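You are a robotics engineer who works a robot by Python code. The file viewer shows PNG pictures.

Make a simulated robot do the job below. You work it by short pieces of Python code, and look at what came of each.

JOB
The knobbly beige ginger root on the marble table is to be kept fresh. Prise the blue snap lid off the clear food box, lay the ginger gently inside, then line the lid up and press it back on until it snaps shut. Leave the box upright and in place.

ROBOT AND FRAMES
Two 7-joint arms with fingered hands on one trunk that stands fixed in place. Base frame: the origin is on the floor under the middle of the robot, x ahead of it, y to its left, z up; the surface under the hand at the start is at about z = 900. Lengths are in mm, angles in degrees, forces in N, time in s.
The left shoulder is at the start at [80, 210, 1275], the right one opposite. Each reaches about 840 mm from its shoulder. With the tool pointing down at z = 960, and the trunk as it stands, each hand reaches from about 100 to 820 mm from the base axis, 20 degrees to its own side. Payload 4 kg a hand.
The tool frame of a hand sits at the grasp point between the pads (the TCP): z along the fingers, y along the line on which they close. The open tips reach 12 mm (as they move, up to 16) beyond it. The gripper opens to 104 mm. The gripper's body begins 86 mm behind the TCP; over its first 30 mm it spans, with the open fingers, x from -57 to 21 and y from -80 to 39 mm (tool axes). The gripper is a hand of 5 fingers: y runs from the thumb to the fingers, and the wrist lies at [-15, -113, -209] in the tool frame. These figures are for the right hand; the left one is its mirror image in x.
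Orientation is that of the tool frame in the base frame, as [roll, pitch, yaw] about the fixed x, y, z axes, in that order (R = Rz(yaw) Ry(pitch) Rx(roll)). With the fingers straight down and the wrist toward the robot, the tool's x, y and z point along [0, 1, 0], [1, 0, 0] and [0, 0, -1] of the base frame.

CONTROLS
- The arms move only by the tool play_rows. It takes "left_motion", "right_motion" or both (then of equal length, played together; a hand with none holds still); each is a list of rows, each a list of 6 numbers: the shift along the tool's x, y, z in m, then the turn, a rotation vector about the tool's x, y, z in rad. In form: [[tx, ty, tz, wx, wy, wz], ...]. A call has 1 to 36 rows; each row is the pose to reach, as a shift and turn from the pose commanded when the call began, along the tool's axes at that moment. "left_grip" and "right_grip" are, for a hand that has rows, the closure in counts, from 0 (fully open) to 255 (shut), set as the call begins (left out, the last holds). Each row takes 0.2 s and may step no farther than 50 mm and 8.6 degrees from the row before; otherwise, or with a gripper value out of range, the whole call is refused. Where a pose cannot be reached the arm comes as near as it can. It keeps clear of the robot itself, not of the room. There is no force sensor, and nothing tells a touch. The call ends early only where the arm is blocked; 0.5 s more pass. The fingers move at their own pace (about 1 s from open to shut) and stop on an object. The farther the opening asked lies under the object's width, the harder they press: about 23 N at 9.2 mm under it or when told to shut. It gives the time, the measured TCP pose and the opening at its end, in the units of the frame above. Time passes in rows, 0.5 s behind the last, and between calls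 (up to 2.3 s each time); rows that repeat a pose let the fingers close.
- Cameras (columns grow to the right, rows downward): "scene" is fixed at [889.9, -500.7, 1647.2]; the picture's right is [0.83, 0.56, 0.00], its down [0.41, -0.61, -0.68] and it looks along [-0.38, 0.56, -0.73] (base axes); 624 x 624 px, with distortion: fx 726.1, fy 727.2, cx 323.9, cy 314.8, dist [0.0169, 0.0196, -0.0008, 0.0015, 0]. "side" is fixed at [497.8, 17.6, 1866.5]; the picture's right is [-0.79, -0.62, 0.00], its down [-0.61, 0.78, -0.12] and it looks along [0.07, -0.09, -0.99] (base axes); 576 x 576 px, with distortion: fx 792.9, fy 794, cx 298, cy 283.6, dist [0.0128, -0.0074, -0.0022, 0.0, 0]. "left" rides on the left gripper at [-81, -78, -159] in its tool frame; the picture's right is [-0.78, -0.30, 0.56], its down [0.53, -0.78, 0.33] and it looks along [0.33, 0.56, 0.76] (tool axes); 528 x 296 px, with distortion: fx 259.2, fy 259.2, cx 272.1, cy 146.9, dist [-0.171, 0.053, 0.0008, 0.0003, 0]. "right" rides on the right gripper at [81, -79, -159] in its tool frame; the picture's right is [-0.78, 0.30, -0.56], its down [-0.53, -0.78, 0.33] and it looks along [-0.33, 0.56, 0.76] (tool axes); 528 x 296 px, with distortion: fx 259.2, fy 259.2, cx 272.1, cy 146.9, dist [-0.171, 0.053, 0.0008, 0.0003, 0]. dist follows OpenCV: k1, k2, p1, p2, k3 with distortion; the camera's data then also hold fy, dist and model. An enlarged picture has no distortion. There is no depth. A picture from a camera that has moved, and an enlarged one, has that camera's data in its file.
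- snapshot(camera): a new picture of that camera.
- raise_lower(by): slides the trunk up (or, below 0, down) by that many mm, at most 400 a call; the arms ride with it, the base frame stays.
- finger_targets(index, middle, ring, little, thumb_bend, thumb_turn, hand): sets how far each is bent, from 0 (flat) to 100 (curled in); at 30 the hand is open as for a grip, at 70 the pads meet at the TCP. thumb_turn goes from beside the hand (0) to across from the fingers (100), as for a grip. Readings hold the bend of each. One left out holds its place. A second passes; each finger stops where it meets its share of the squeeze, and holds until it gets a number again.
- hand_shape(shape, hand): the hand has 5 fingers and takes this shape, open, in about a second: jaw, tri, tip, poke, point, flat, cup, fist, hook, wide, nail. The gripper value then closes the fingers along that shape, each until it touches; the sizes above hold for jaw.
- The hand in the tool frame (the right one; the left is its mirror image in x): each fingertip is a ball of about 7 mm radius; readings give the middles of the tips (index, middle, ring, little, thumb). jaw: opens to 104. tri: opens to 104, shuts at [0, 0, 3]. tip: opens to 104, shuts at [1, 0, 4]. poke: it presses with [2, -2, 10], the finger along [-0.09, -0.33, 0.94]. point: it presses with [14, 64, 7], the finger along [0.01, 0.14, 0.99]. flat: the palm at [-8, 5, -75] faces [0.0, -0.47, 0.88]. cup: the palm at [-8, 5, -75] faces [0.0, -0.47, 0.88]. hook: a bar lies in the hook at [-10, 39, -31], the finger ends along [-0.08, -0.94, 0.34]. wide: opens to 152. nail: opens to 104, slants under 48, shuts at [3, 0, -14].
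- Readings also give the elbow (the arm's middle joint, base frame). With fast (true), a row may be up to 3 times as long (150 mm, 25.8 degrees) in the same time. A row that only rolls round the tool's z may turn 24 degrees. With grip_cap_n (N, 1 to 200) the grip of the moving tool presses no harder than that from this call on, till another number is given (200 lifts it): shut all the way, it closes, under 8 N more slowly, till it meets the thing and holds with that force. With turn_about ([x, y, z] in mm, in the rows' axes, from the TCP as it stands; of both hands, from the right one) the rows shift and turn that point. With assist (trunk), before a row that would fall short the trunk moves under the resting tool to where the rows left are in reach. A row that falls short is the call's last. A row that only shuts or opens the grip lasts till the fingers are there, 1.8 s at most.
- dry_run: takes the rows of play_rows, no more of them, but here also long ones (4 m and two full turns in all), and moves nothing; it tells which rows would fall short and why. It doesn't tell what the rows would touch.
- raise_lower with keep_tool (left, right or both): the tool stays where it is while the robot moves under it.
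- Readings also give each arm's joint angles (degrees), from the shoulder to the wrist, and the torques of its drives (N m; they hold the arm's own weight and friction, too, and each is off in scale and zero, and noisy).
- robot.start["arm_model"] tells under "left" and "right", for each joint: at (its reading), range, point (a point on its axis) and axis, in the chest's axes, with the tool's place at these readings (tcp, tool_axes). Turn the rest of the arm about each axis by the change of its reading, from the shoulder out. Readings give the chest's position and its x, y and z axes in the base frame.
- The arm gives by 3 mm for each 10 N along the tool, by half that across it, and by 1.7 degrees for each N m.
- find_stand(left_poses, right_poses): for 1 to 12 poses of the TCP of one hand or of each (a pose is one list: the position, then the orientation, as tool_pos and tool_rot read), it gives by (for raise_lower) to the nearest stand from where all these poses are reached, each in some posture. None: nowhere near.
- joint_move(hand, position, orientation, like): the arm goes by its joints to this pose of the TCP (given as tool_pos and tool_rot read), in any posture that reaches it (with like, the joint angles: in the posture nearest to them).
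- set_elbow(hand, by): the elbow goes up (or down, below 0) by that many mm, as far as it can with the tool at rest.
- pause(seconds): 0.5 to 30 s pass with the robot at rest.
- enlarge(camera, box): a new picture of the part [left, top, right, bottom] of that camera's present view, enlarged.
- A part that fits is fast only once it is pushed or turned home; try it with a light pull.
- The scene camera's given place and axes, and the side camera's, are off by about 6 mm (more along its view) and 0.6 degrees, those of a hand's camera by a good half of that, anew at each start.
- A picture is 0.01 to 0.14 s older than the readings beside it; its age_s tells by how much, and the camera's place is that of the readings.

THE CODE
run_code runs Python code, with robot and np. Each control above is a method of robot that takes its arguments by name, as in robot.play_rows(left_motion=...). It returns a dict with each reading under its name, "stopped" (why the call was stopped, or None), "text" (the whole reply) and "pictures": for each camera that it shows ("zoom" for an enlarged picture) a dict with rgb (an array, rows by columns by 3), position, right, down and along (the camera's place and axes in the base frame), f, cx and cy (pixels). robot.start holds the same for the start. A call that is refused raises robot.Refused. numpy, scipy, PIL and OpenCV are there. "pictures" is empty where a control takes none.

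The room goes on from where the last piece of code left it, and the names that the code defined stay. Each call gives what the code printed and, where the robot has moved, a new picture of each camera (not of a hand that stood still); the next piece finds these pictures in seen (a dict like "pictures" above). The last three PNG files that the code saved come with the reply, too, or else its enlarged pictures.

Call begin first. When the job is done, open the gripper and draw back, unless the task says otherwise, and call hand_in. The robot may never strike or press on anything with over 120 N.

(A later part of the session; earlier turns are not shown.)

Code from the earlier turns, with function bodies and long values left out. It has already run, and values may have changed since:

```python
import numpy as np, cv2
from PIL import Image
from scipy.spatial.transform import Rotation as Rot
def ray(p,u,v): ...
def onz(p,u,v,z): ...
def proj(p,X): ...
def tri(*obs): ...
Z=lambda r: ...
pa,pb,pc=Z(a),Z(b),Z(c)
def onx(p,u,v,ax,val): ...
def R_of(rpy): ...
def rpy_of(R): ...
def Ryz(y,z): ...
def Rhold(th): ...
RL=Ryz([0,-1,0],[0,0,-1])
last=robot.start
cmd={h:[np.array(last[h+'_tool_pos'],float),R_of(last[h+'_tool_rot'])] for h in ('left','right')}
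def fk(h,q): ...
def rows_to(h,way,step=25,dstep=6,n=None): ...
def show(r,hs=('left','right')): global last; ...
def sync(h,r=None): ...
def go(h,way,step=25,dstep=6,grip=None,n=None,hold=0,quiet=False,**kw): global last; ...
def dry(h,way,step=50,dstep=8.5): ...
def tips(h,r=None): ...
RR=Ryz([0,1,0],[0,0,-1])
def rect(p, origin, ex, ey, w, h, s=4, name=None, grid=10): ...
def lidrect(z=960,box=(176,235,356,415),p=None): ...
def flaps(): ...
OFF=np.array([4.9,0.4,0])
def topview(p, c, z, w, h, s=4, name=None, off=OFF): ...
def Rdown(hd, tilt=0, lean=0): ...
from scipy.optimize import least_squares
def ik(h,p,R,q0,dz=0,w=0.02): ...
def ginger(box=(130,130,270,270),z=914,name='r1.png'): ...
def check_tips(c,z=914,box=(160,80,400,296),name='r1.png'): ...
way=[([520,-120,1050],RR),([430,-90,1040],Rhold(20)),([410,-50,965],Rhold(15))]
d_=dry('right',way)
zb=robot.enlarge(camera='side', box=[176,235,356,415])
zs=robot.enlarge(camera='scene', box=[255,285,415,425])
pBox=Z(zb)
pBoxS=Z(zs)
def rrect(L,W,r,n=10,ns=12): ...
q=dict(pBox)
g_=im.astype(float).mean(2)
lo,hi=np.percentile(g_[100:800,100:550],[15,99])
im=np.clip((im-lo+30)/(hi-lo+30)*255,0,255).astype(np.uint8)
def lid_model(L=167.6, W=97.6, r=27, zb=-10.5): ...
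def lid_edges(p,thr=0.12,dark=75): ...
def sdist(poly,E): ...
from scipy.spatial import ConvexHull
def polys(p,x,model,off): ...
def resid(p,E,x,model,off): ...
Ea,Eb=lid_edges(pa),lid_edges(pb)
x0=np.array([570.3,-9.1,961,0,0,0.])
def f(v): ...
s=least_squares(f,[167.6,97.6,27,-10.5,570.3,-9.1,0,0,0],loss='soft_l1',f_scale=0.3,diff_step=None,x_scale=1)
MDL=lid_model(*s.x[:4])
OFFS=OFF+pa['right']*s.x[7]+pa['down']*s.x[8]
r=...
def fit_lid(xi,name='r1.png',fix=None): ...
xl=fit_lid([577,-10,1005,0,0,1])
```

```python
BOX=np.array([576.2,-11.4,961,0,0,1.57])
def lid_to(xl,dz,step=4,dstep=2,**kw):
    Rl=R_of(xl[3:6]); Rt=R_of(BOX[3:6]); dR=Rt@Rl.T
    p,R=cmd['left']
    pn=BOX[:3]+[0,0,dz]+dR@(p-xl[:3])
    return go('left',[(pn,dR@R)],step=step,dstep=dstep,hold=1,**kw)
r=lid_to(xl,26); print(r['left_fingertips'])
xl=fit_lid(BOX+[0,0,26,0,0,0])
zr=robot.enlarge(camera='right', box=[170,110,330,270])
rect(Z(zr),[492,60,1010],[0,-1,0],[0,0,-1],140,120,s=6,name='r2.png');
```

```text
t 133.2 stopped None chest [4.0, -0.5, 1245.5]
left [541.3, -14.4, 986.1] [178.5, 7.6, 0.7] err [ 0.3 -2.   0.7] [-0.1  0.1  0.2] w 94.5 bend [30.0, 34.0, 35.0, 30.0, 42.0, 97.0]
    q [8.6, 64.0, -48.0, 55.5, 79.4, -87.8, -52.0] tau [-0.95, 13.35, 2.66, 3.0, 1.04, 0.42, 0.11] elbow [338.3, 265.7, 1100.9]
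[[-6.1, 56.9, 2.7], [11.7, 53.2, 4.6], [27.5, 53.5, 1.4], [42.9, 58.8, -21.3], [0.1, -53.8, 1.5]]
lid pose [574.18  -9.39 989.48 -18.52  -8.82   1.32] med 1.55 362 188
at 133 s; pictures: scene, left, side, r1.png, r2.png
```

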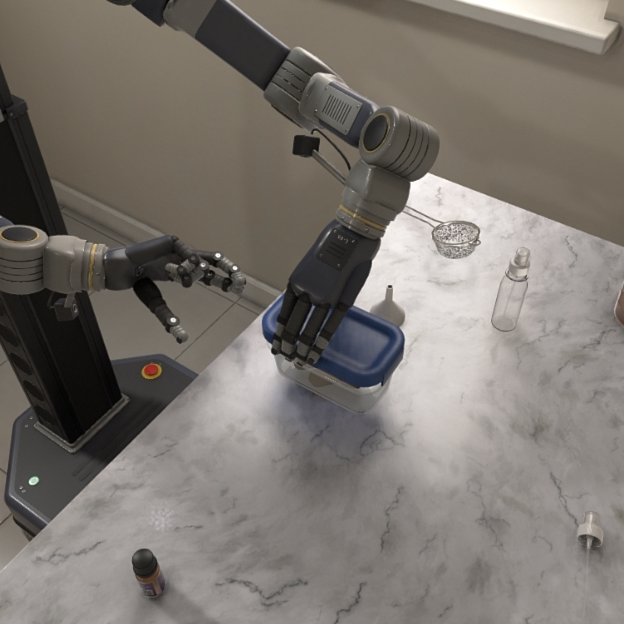

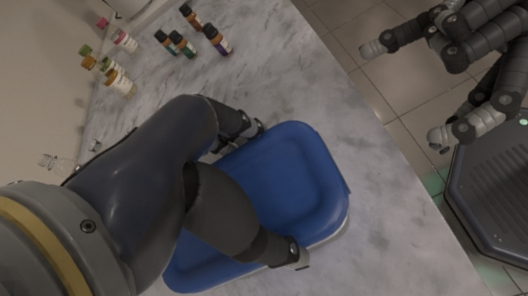

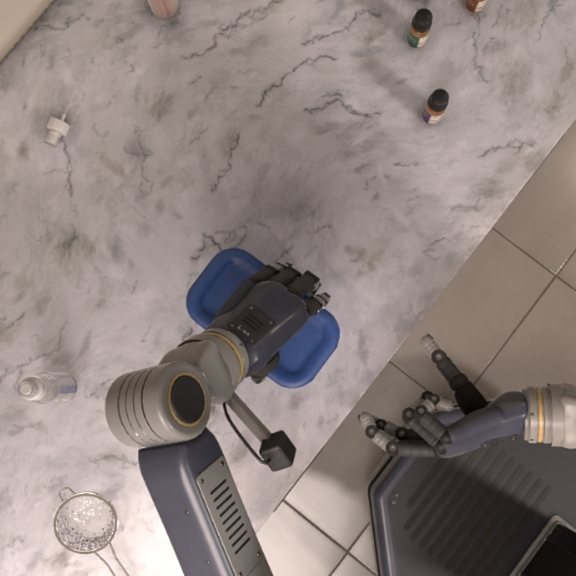

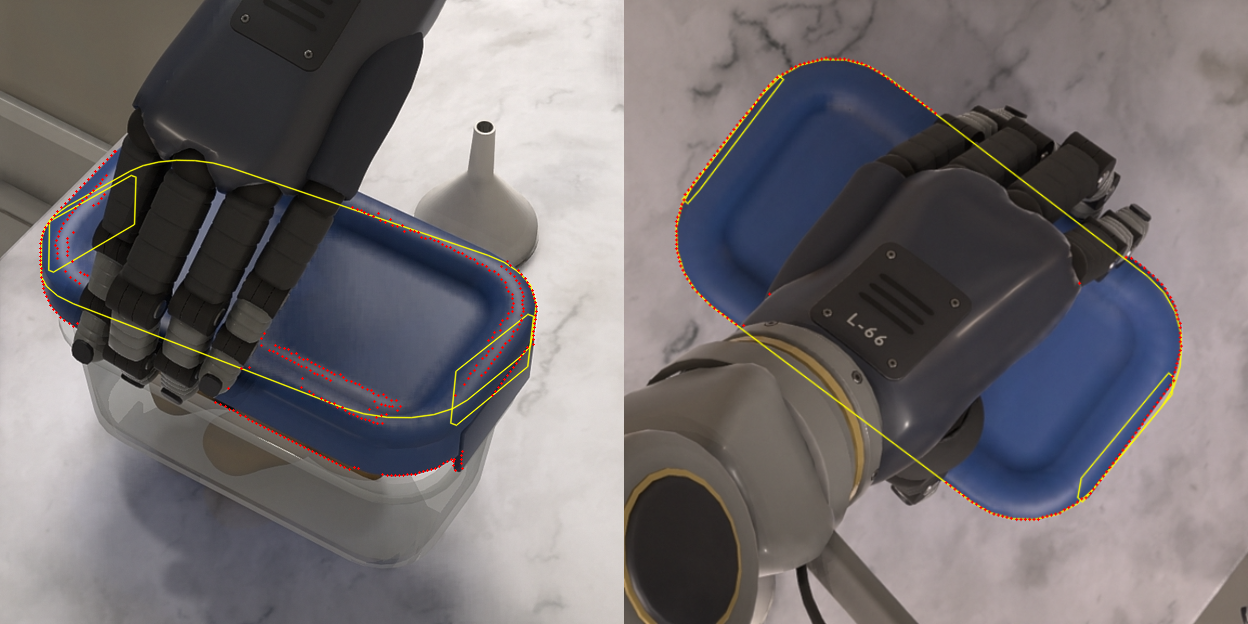

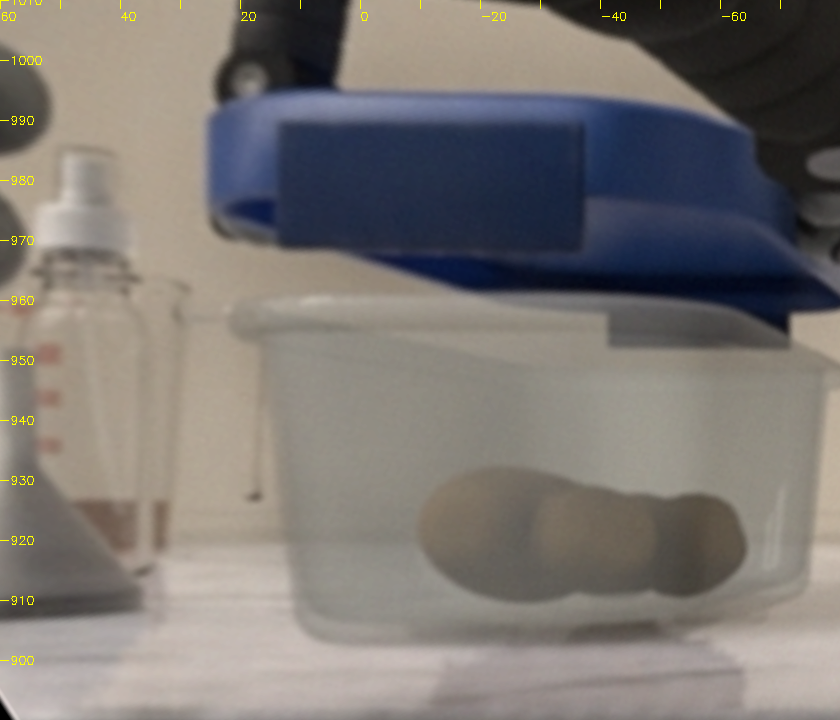

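```python
def fit_lid(xi,name='r1.png'):
    ps=Z(robot.enlarge(camera='scene', box=[250,260,425,435])); pt=Z(robot.enlarge(camera='side', box=[170,230,360,420]))
    Es0,Et0=lid_edges(ps,thr=0.06,dark=60),lid_edges(pt,thr=0.08)
    x=np.array(xi,float)
    for gate,fs in ((4,0.6),(2,0.3),(1.2,0.2)):
        Es=Es0[np.abs(resid(ps,Es0,x,MDL,OFFS))<gate]; Et=Et0[np.abs(resid(pt,Et0,x,MDL,OFF))<gate]
        fn=lambda x:np.r_[resid(pt,Et,x,MDL,OFF),resid(ps,Es,x,MDL,OFFS)]
        s=least_squares(fn,x,loss='cauchy',f_scale=fs); x=s.x
    print('lid pose',s.x.round(2),'minus box',(s.x-BOX).round(2),'med',np.median(np.abs(s.fun)).round(2),len(Es),len(Et))
    ims=[]
    for p,E,off in ((ps,Es,OFFS),(pt,Et,OFF)):
        im=p['rgb'].copy()
        for pl in polys(p,s.x,MDL,off)[:1]: cv2.polylines(im,[np.round(pl*8).astype(np.int32)],True,(255,255,0),1,cv2.LINE_AA,3)
        for e_ in E: cv2.circle(im,(int(e_[0]),int(e_[1])),1,(255,0,0),-1)
        ims.append(cv2.resize(im,(624,624)))
    Image.fromarray(np.hstack(ims)).save(name)
    return s.x
xl=fit_lid(BOX+[0,-1.5,26,0,0,0])
# rim check in the scene camera
P,_=rrect(162,89.8,26,n=7,ns=0)
im=np.clip(pBoxS['rgb']*1.0,0,255).astype(np.uint8).copy()
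uv=proj(pBoxS,np.c_[P,np.full(len(P),-3.)]@R_of(BOX[3:]).T+BOX[:3]-OFFS)
for u in uv: cv2.circle(im,(int(round(u[0])),int(round(u[1]))),2,(255,0,0),-1)
Image.fromarray(im).save('r2.png')
```

```text
lid pose [ 5.7593e+02 -1.1790e+01  9.8693e+02  5.2000e-01 -4.0000e-02  1.4800e+00] minus box [-0.27 -0.39 25.93  0.52 -0.04 -0.09] med 0.09 170 186
at 133 s; pictures: r1.png, r2.png
```

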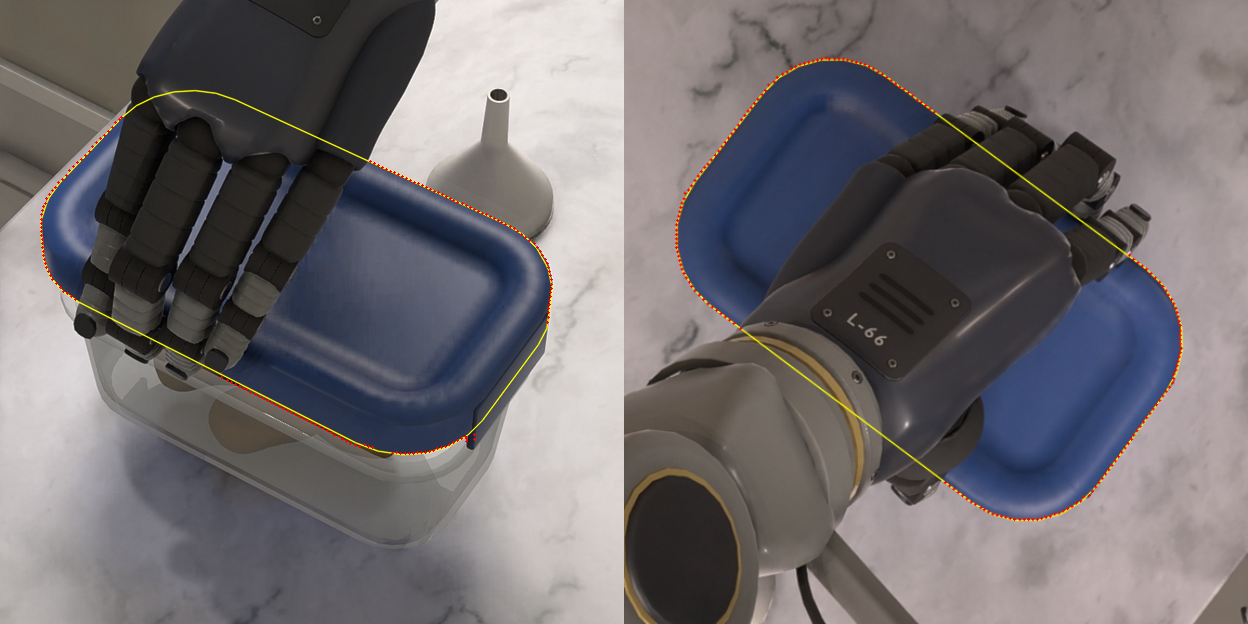

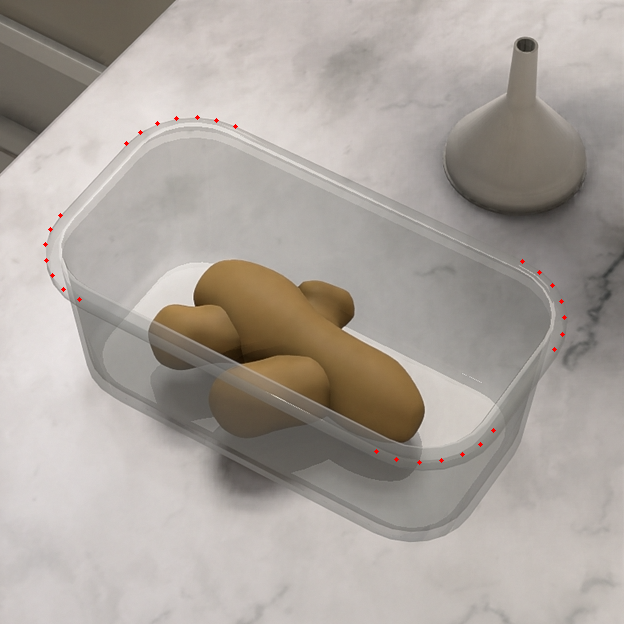

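```python
np.set_printoptions(suppress=True)
BOX=np.array([576.5,-11.5,961,0,0,1.57])
r=lid_to(xl,13,step=3)
xl=fit_lid(BOX+[0,0,13,0,0,0])
zr=robot.enlarge(camera='right', box=[170,110,330,270])
rect(Z(zr),[492,60,1010],[0,-1,0],[0,0,-1],140,120,s=6,name='r2.png');
```

```text
t 134.7 stopped None chest [3.9, -0.5, 1245.5]
left [540.6, -12.2, 973.5] [177.8, 7.9, 0.7] err [-1.  -0.1  1. ] [-0.2  0.4  0.2] w 94.5 bend [30.0, 34.0, 35.0, 30.0, 42.0, 98.0]
    q [8.7, 62.6, -47.8, 54.6, 79.3, -86.9, -53.8] tau [-0.3, 13.0, 2.05, 3.36, 0.98, 0.37, 0.14] elbow [330.4, 266.1, 1096.3]
lid pose [576.92 -11.63 973.48  -0.5    0.6    1.15] minus box [ 0.42 -0.13 12.48 -0.5   0.6  -0.42] med 0.09 171 183
at 135 s; pictures: scene, left, side, r1.png, r2.png
```

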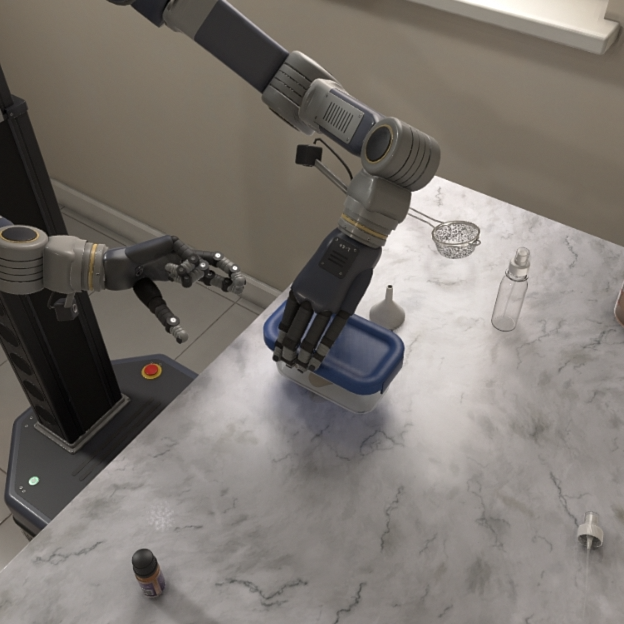

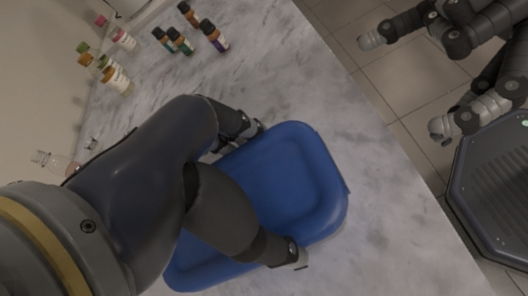

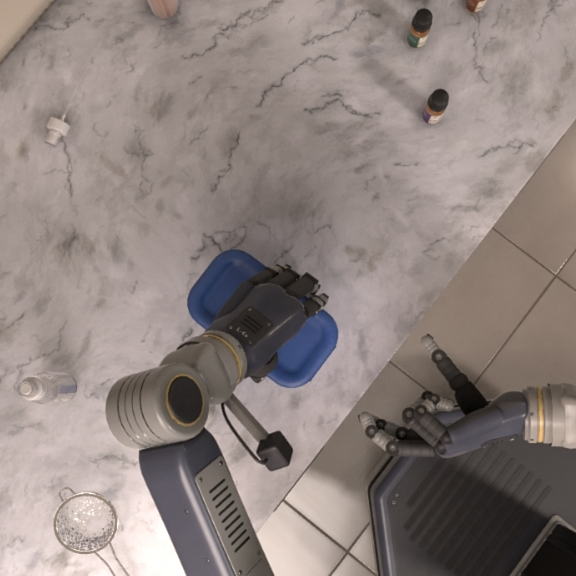

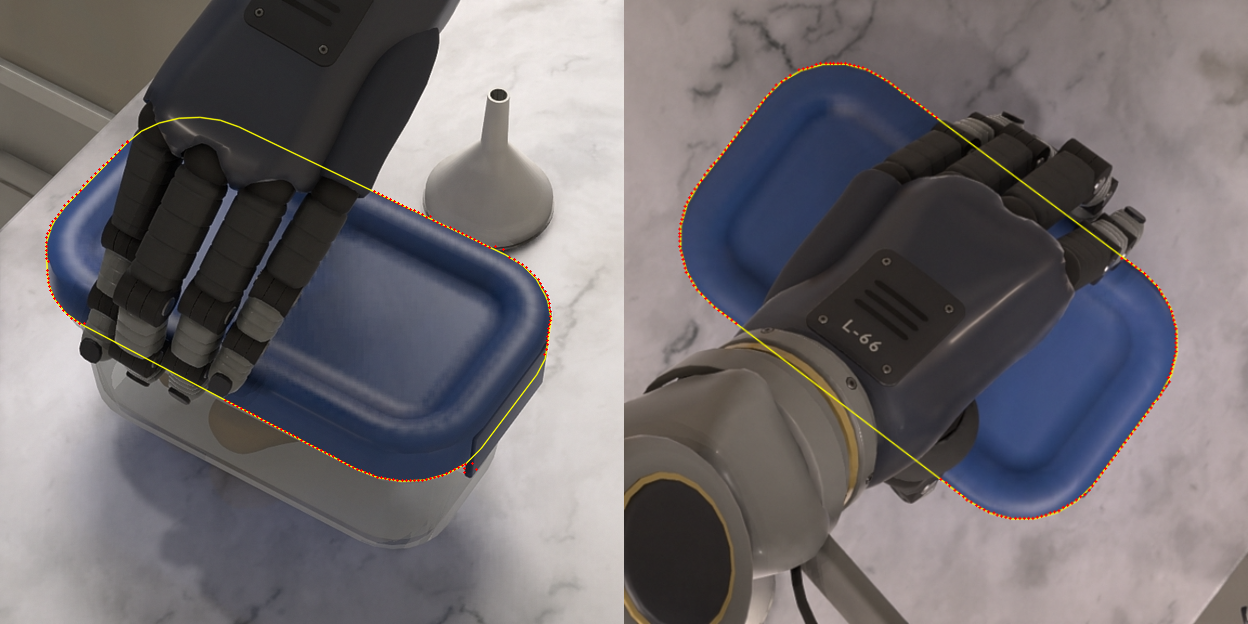

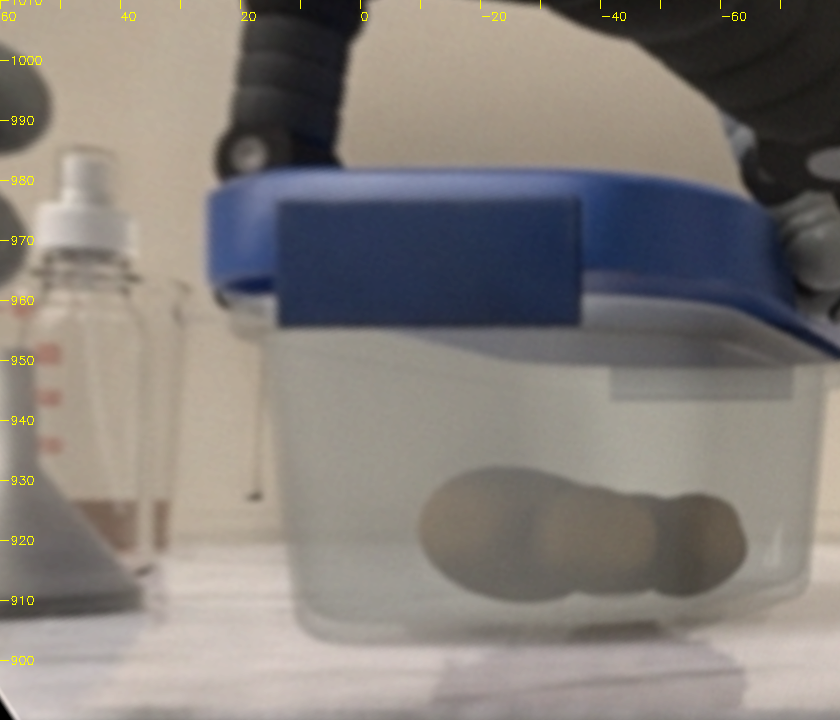

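```python
xl2=xl.copy(); xl2[3:5]*=0.5
r=lid_to(xl2,2,step=2)
xl=fit_lid(BOX+[0,0,3,0,0,0])
zr=robot.enlarge(camera='right', box=[170,110,330,270])
rect(Z(zr),[492,60,1010],[0,-1,0],[0,0,-1],140,120,s=6,name='r2.png');
```

```text
t 136.7 stopped None chest [3.9, -0.4, 1245.5]
left [542.2, -12.4, 963.6] [178.1, 7.3, 1.2] err [ 1.  -0.1  1.7] [-0.2  0.1  0.2] w 94.0 bend [31.0, 34.0, 34.0, 30.0, 42.0, 98.0]
    q [8.7, 61.5, -48.2, 54.8, 78.2, -85.6, -54.0] tau [-0.55, 12.51, 1.89, 3.44, 1.22, 0.47, 0.05] elbow [330.7, 264.9, 1092.1]
lid pose [577.35 -12.4  963.04   0.15   1.63   1.97] minus box [ 0.85 -0.9   2.04  0.15  1.63  0.4 ] med 0.09 174 183
at 137 s; pictures: scene, left, side, r1.png, r2.png
```

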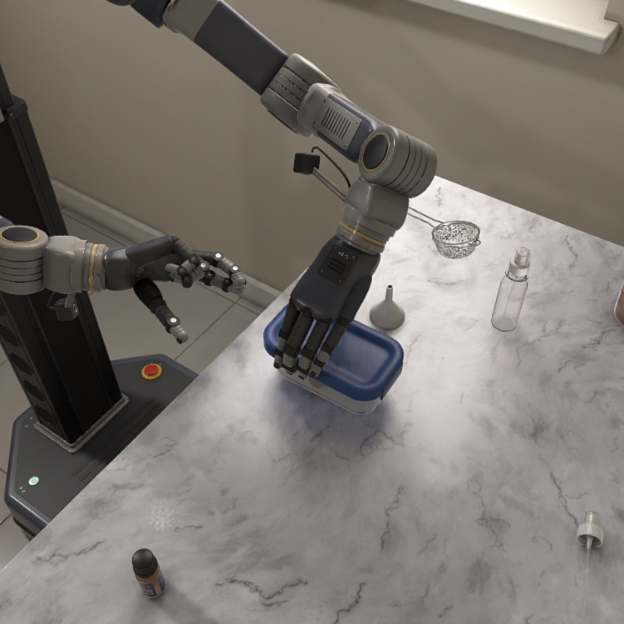

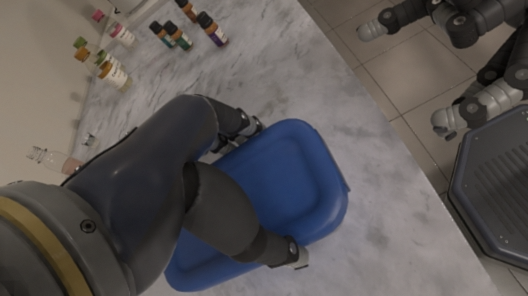

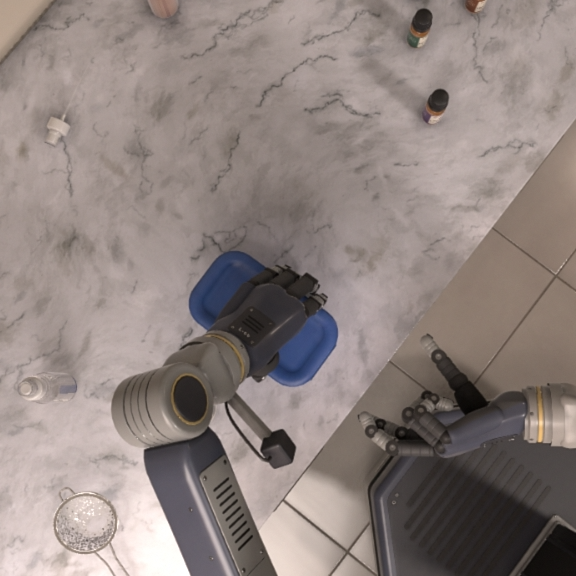

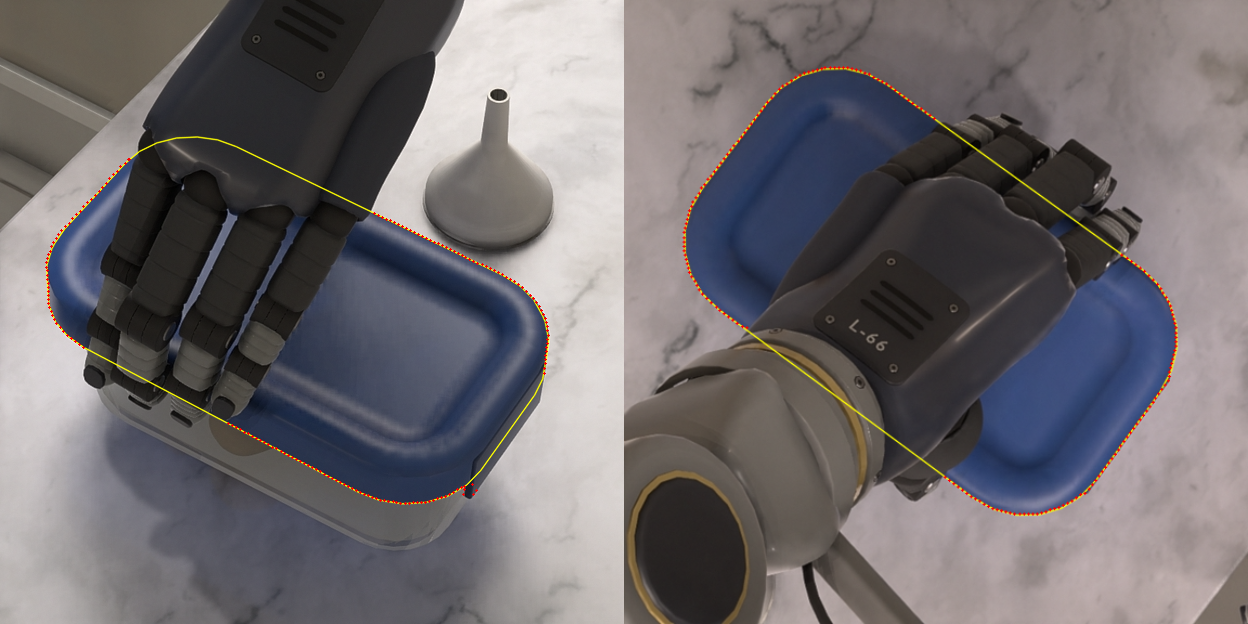

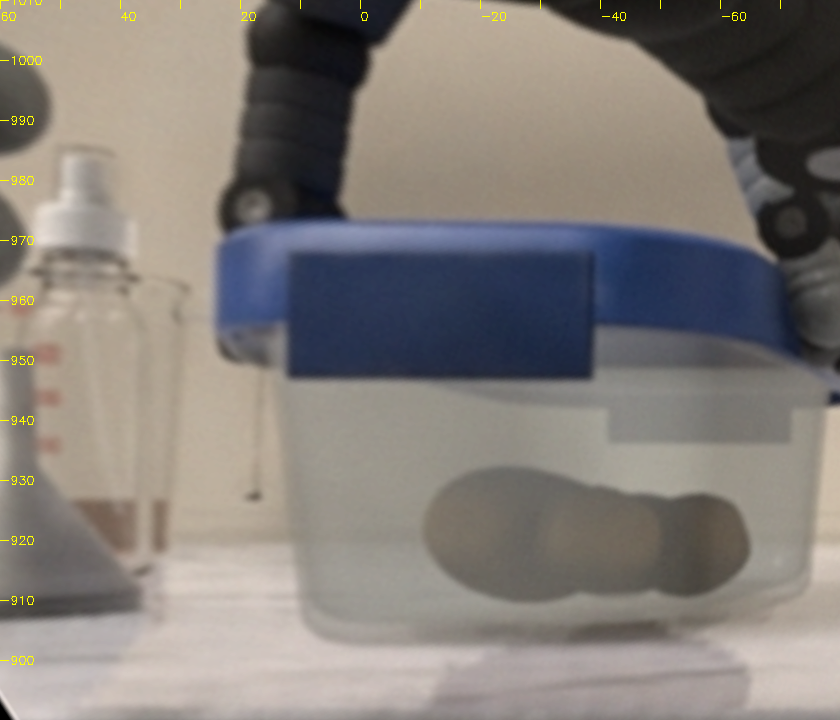

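```python
r=go('left',[(cmd['left'][0]+[0,0,-5],None)],step=1.5,hold=1)
xl=fit_lid(BOX+[0.8,-0.9,1,0,0.5,0.4])
zr=robot.enlarge(camera='right', box=[170,110,330,270])
rect(Z(zr),[492,60,1010],[0,-1,0],[0,0,-1],140,120,s=6,name='r2.png');
```

```text
t 137.9 stopped None chest [3.7, -0.4, 1245.3]
left [540.5, -12.7, 958.8] [178.1, 7.2, 1.2] err [-0.7 -0.4  1.9] [-0.2 -0.   0.2] w 92.5 bend [32.0, 34.0, 34.0, 30.0, 42.0, 98.0]
    q [9.3, 61.4, -49.7, 55.0, 79.1, -84.6, -54.2] tau [-0.28, 11.9, 1.78, 2.82, 0.89, 0.17, 0.03] elbow [332.4, 264.4, 1088.4]
lid pose [576.33 -12.16 960.51   0.18  -0.1    2.04] minus box [-0.17 -0.66 -0.49  0.18 -0.1   0.47] med 0.08 170 181
at 138 s; pictures: scene, left, side, r1.png, r2.png
```

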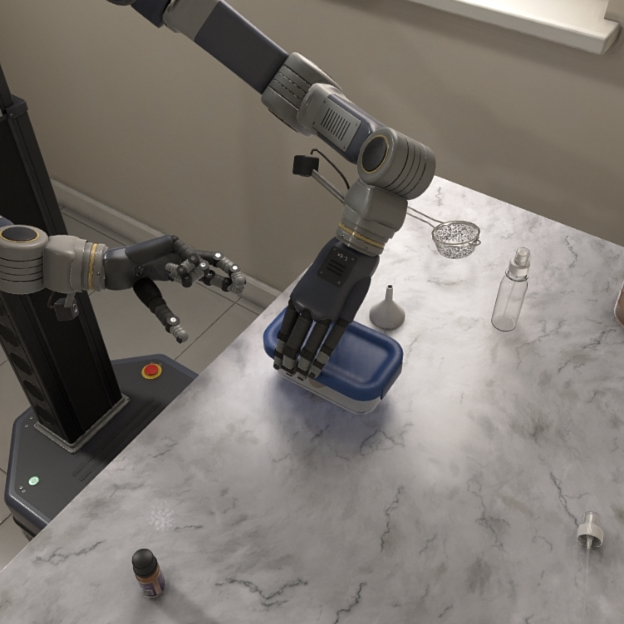

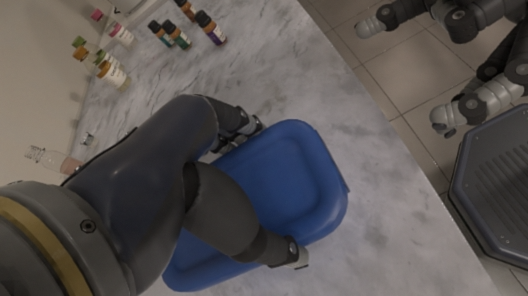

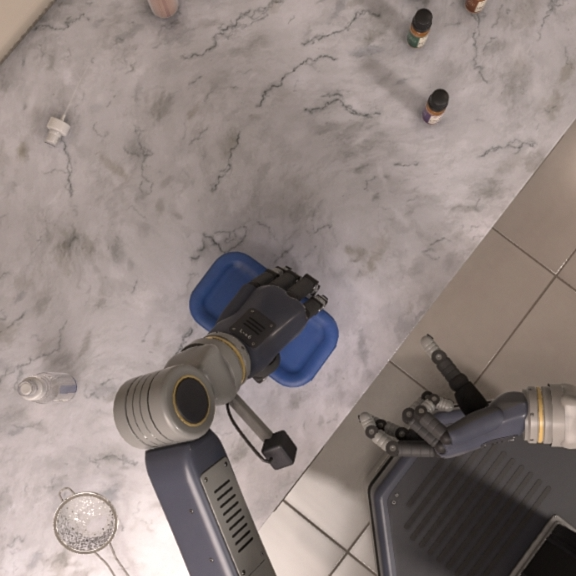

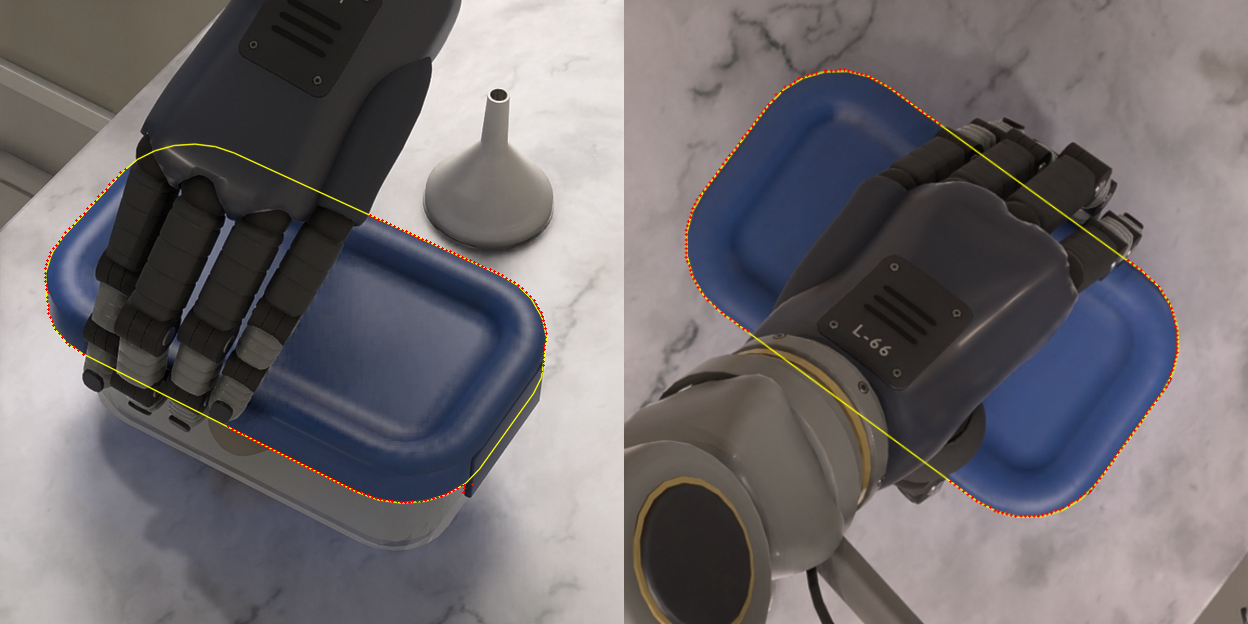

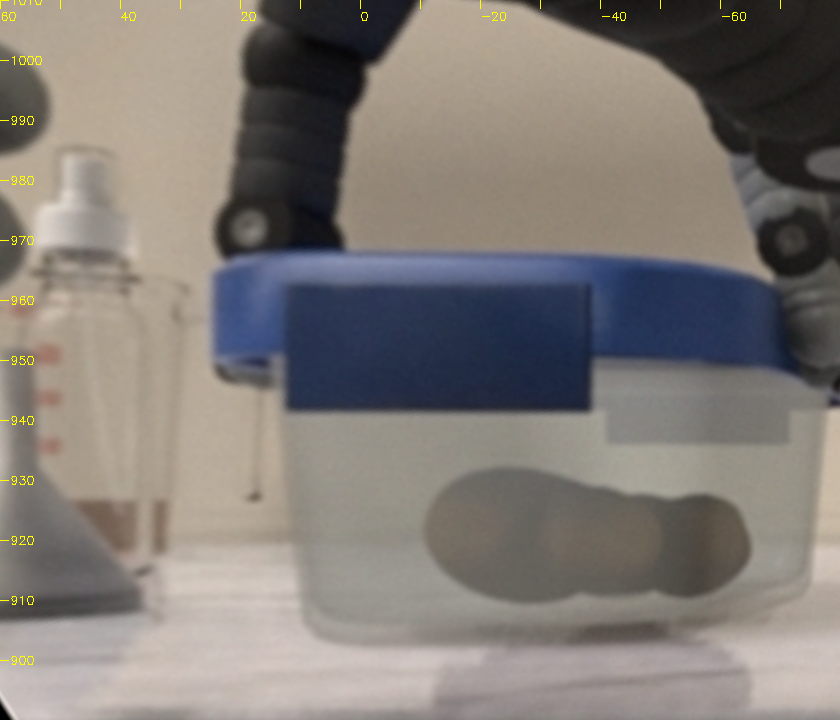

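```python
r=go('left',[(cmd['left'][0],None)],grip=42,hold=3); print(r['left_fingertips'])
r=go('left',[(cmd['left'][0]+[0,0,20],None)],step=5,quiet=True)
r=go('left',[(cmd['left'][0]+[0,0,25],None),([566,-12,1010],RL)],step=10,dstep=3)
xl=fit_lid(BOX+[0,-0.7,0,0,0,0.4])
r=robot.hand_shape(shape='jaw',hand='left')
r=go('left',[(cmd['left'][0],None)],grip=245,hold=3); print(r['left_fingertips']); print(tips('left').round(1))
zs=robot.enlarge(camera='scene', box=[250,250,425,425])
```

```text
t 139.8 stopped None chest [3.8, -0.5, 1245.3]
left [541.0, -12.9, 958.7] [178.2, 7.4, 1.3] err [-0.2 -0.6  1.8] [-0.1  0.2  0.3] w 127.2 bend [24.0, 24.0, 23.0, 16.0, 0.0, 100.0]
    q [9.3, 61.4, -49.7, 54.9, 79.1, -84.7, -54.2] tau [-0.6, 13.45, 2.12, 3.32, 1.01, 0.48, 0.07] elbow [332.4, 264.4, 1088.4]
[[-6.6, 69.8, -3.8], [10.5, 69.7, -1.5], [28.3, 71.0, -6.6], [43.0, 67.3, -27.5], [0.1, -71.1, -4.4]]
t 142.6 stopped None chest [3.8, -0.5, 1245.3]
left [564.6, -12.0, 1011.2] [179.5, 0.3, -0.2] err [-1.4  0.   1.2] [-0.5  0.3 -0.2] w 127.2 bend [24.0, 24.0, 23.0, 16.0, 0.0, 100.0]
    q [8.3, 67.6, -48.1, 55.8, 77.4, -86.2, -54.5] tau [-1.24, 14.07, 2.31, 2.57, 0.9, 0.66, 0.11] elbow [348.5, 263.4, 1118.1]
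lid pose [576.4  -11.59 960.45   0.15  -0.11   1.64] minus box [-0.1  -0.09 -0.55  0.15 -0.11  0.07] med 0.08 207 180
t 146.7 stopped None chest [3.9, -0.5, 1245.3]
left [565.6, -12.0, 1011.2] [179.9, 0.0, -0.2] err [-0.4  0.   1.2] [-0.1  0.  -0.2] w 5.5 bend [69.0, 69.0, 69.0, 68.0, 68.0, 100.0]
    q [8.3, 67.5, -48.3, 56.1, 77.1, -86.1, -54.3] tau [-0.5, 13.08, 2.16, 2.23, 0.83, 0.46, 0.08] elbow [347.4, 262.5, 1118.3]
[[-6.3, 9.5, 3.6], [10.9, 8.7, 3.6], [28.3, 9.6, 0.1], [41.8, 12.1, -11.7], [-0.3, -9.4, 3.5]]
[[ 559.3  -21.5 1007.6]
 [ 576.5  -20.7 1007.6]
 [ 593.9  -21.7 1011.1]
 [ 607.4  -24.2 1022.9]
 [ 565.3   -2.6 1007.7]]
at 147 s; pictures: scene, left, side, r1.png
```

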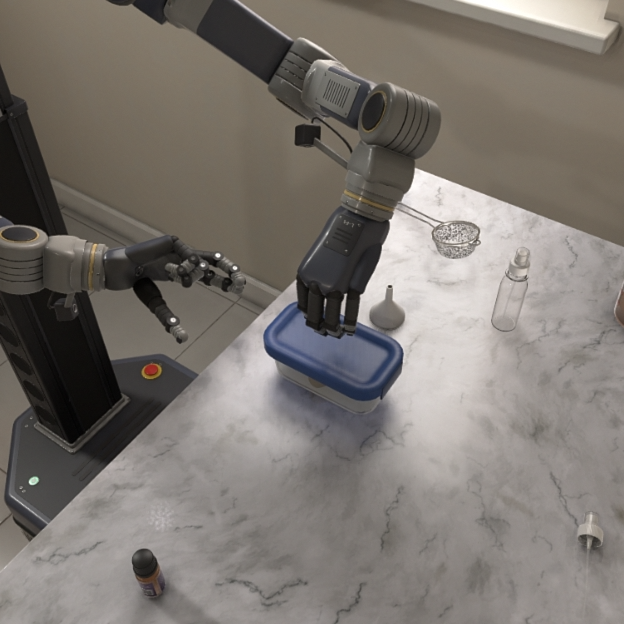

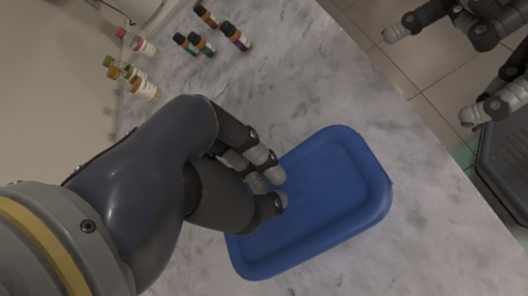

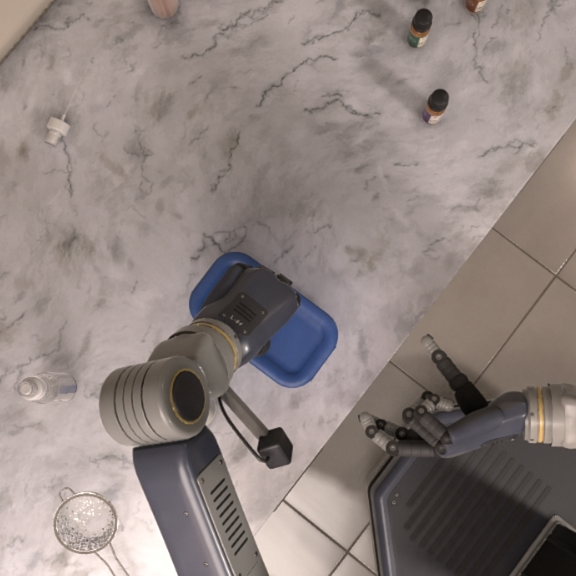

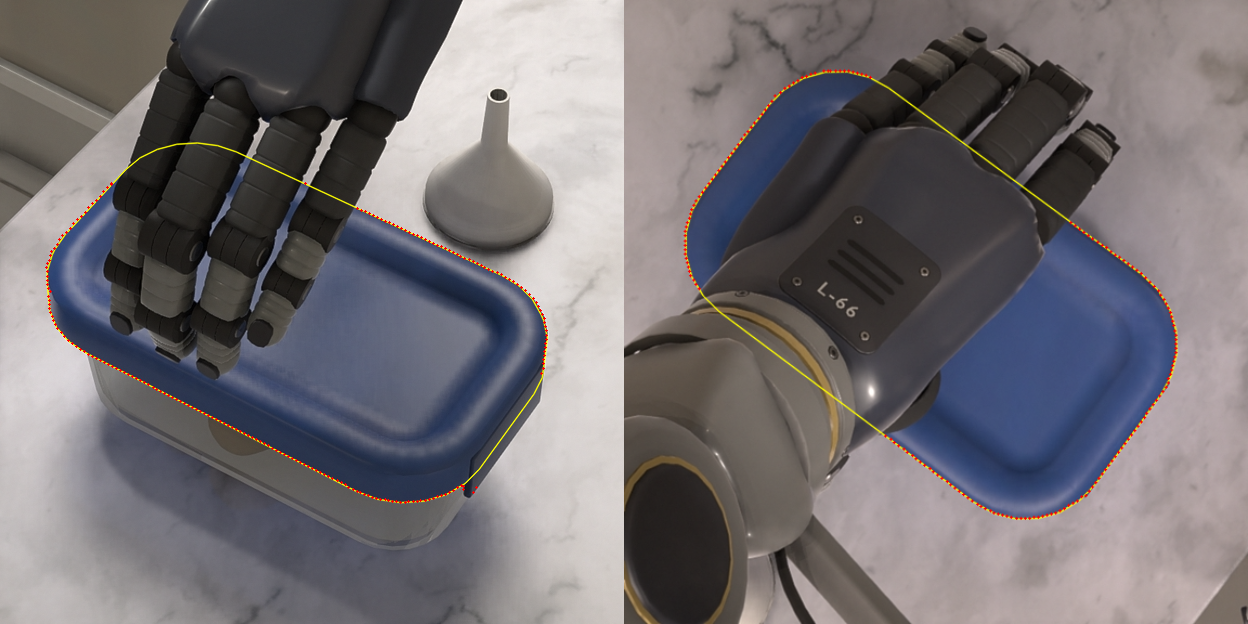

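```python
r=go('left',[([572,-10.5,982],RL)],step=6,hold=1)
e0=r['left_tool_pos'][2]-cmd['left'][0][2]
for k in range(10):
    r=go('left',[(cmd['left'][0]+[0,0,-3],None)],step=1.5,quiet=True)
    e=np.array(r['left_tool_pos'])-cmd['left'][0]
    print(round(cmd['left'][0][2]),r['left_tool_pos'],e.round(1),r['left_joint torques'],[t[1:] for t in r['left_fingertips']])
    if e[2]-e0>10.5: break
xl=fit_lid(BOX+[0,0,-0.5,0,0,0])
```

```text
t 148.3 stopped None chest [3.9, -0.5, 1245.5]
left [571.5, -11.8, 983.1] [179.9, 0.0, -0.2] err [-0.5 -1.3  1.1] [-0.1  0.  -0.2] w 5.5 bend [69.0, 69.0, 69.0, 68.0, 68.0, 100.0]
    q [8.1, 66.0, -50.0, 53.2, 77.4, -83.1, -57.6] tau [-0.66, 13.74, 2.31, 3.26, 0.79, 0.52, 0.13] elbow [344.1, 261.5, 1114.9]
979 [571.8, -10.4, 979.3] [-0.2  0.1  0.3] [-0.54, 12.82, 2.39, 3.06, 0.86, 0.4, 0.14] [[9.5, 3.6], [8.7, 3.6], [9.6, 0.1], [12.1, -11.7], [-9.4, 3.5]]
976 [571.1, -11.3, 977.4] [-0.9 -0.8  1.4] [-0.28, 13.16, 2.39, 3.24, 0.85, 0.59, 0.08] [[9.5, 3.6], [8.7, 3.6], [9.6, 0.1], [12.1, -11.7], [-9.4, 3.5]]
973 [571.7, -10.7, 974.9] [-0.3 -0.2  1.9] [-1.13, 12.87, 1.79, 2.36, 0.75, 0.4, 0.04] [[9.5, 3.6], [8.7, 3.6], [9.6, 0.1], [12.1, -11.7], [-9.9, 3.3]]
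970 [571.7, -10.3, 973.6] [-0.3  0.2  3.6] [-1.58, 11.28, 1.19, 1.37, 0.47, 0.52, -0.05] [[5.7, 2.8], [7.6, 2.6], [9.6, 0.1], [12.1, -11.7], [-6.3, 0.8]]
967 [572.8, -14.1, 974.7] [ 0.8 -3.6  7.7] [-0.14, 9.54, -0.42, 0.15, -0.49, 0.03, -0.06] [[9.3, 3.9], [9.4, 4.4], [9.6, 0.1], [12.1, -11.7], [-8.1, 1.1]]
964 [570.7, -14.0, 976.2] [-1.3 -3.5 12.2] [0.12, 7.28, -2.34, -0.71, -1.29, -0.39, -0.12] [[7.8, 3.8], [10.5, 3.8], [9.6, 0.1], [12.1, -11.7], [-8.6, 2.6]]
lid pose [576.4  -11.65 960.41   0.12  -0.17   1.62] minus box [-0.1  -0.15 -0.59  0.12 -0.17  0.05] med 0.08 209 211
at 153 s; pictures: scene, left, side, r1.png
```

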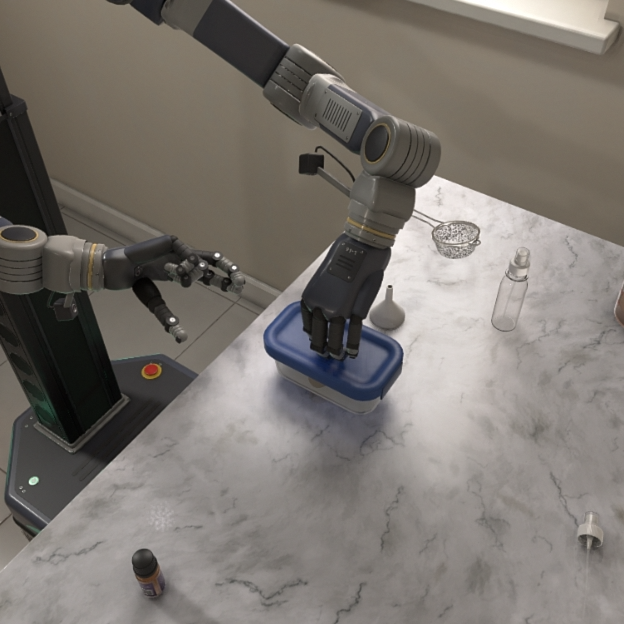

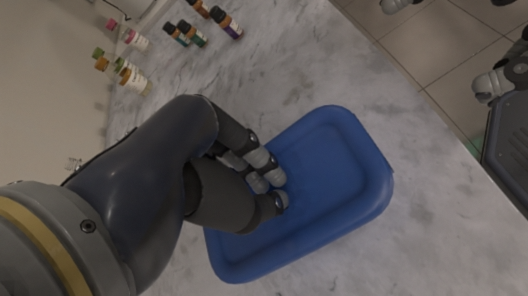

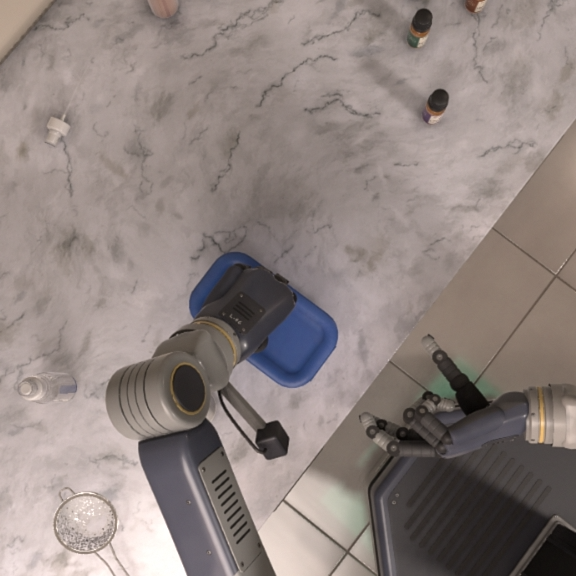

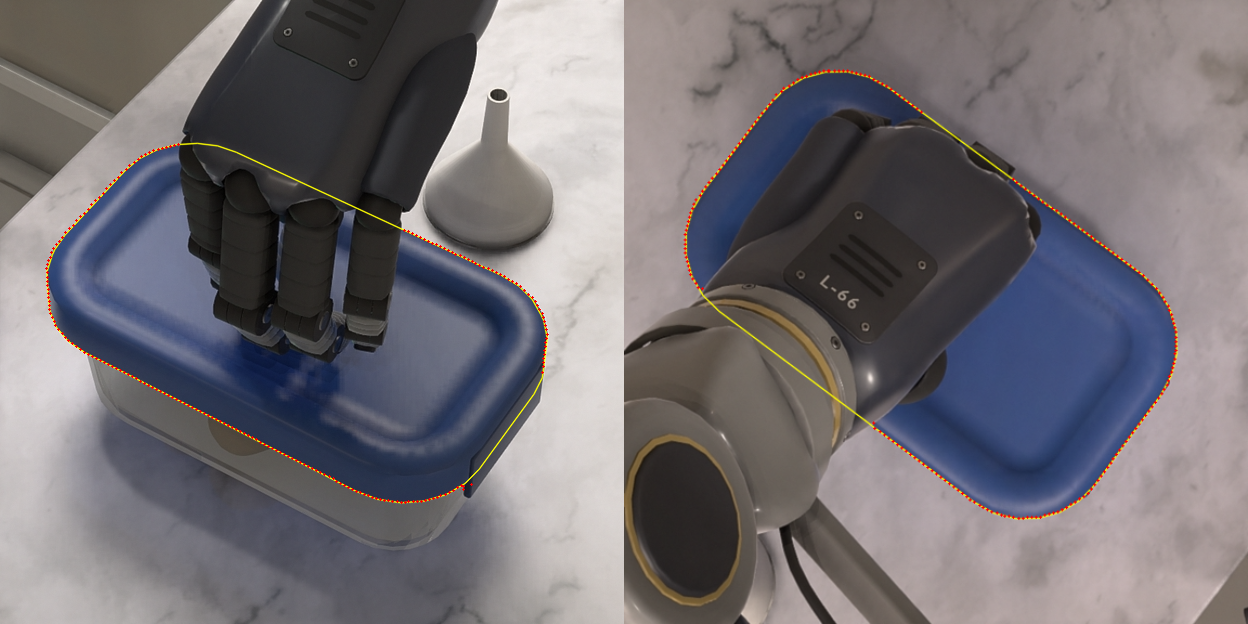

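```python
def jac(h,q):
    p0,R0,_=fk(h,q); J=np.zeros((6,7))
    for i in range(7):
        q2=np.array(q,float); q2[i]+=0.01
        p1,R1,_=fk(h,q2); d=np.radians(0.01)
        J[:3,i]=(p1-p0)/1000/d; J[3:,i]=Rot.from_matrix(R1@R0.T).as_rotvec()/d
    return J
def force(h,r,tau0):
    J=jac(h,r[h+'_joint angles']); dt=np.array(r[h+'_joint torques'])-tau0
    w=np.array([1,1,1,1,3,3,5.])
    F=np.linalg.lstsq((J[:3].T)*w[:,None],-dt*w,rcond=None)[0]
    return F.round(1)
tau0=np.array([-0.5,13.2,2.35,3.2,0.83,0.5,0.11])
print(force('left',last,tau0)); show(last,('left',)); print(jac('left',last['left_joint angles'])[2].round(3))
```

```text
[-0.9 -2.  15.2]
t 153.4 stopped None chest [0.3, -0.1, 1246.2]
left [570.7, -14.0, 976.2] [179.5, -0.1, -0.3] err [-1.3 -3.5 12.2] [-0.5 -0.1 -0.3] w 2.9 bend [69.0, 67.0, 69.0, 68.0, 69.0, 100.0]
    q [7.7, 65.2, -49.8, 52.2, 77.2, -82.0, -58.7] tau [0.12, 7.28, -2.34, -0.71, -1.29, -0.39, -0.12] elbow [343.3, 261.0, 1110.7]
[0.    0.458 0.262 0.219 0.104 0.051 0.009]
at 153 s; pictures: none, as the robot has not moved
```

```python
for k in range(2):
    r=go('left',[(cmd['left'][0]+[0,0.7,-3.5],None)],step=1.5,hold=1,quiet=True)
    e=np.array(r['left_tool_pos'])-cmd['left'][0]
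    print(round(cmd['left'][0][2]),r['left_tool_pos'],e.round(1),force('left',r,tau0),[t[1:] for t in r['left_fingertips']])
xl=fit_lid(BOX+[0,0,-0.5,0,0,0])
r=go('left',[([572,-10.5,980],RL)],step=4,quiet=True)
r=go('left',[([572,-10.5,1015],RL)],step=10)
xl=fit_lid(BOX+[0,0,-0.5,0,0,0])
```

```text
960 [570.6, -13.9, 975.7] [-1.4 -4.1 15.2] [-1.3 -2.3 22. ] [[8.6, 3.8], [8.9, 3.3], [9.6, 0.1], [12.1, -11.7], [-9.7, 1.7]]
957 [572.2, -13.1, 975.5] [ 0.2 -4.  18.5] [-2.4 -1.8 26.8] [[10.1, 3.1], [9.3, 4.2], [9.6, 0.1], [12.1, -11.7], [-9.1, 2.7]]
lid pose [576.43 -11.59 960.39   0.14  -0.18   1.6 ] minus box [-0.07 -0.09 -0.61  0.14 -0.18  0.03] med 0.08 209 211
t 158.6 stopped None chest [2.3, 1.1, 1244.0]
left [571.7, -10.8, 1016.0] [179.9, -0.1, -0.3] err [-0.3 -0.3  1. ] [-0.1 -0.1 -0.3] w 3.7 bend [69.0, 68.0, 69.0, 68.0, 69.0, 100.0]
    q [7.6, 68.8, -47.8, 54.0, 77.4, -86.3, -55.2] tau [-0.71, 13.45, 2.49, 2.01, 0.87, 0.46, 0.09] elbow [352.8, 261.0, 1125.7]
lid pose [576.42 -11.6  960.49   0.12  -0.2    1.61] minus box [-0.08 -0.1  -0.51  0.12 -0.2   0.04] med 0.08 213 198
at 159 s; pictures: scene, left, side, r1.png
```

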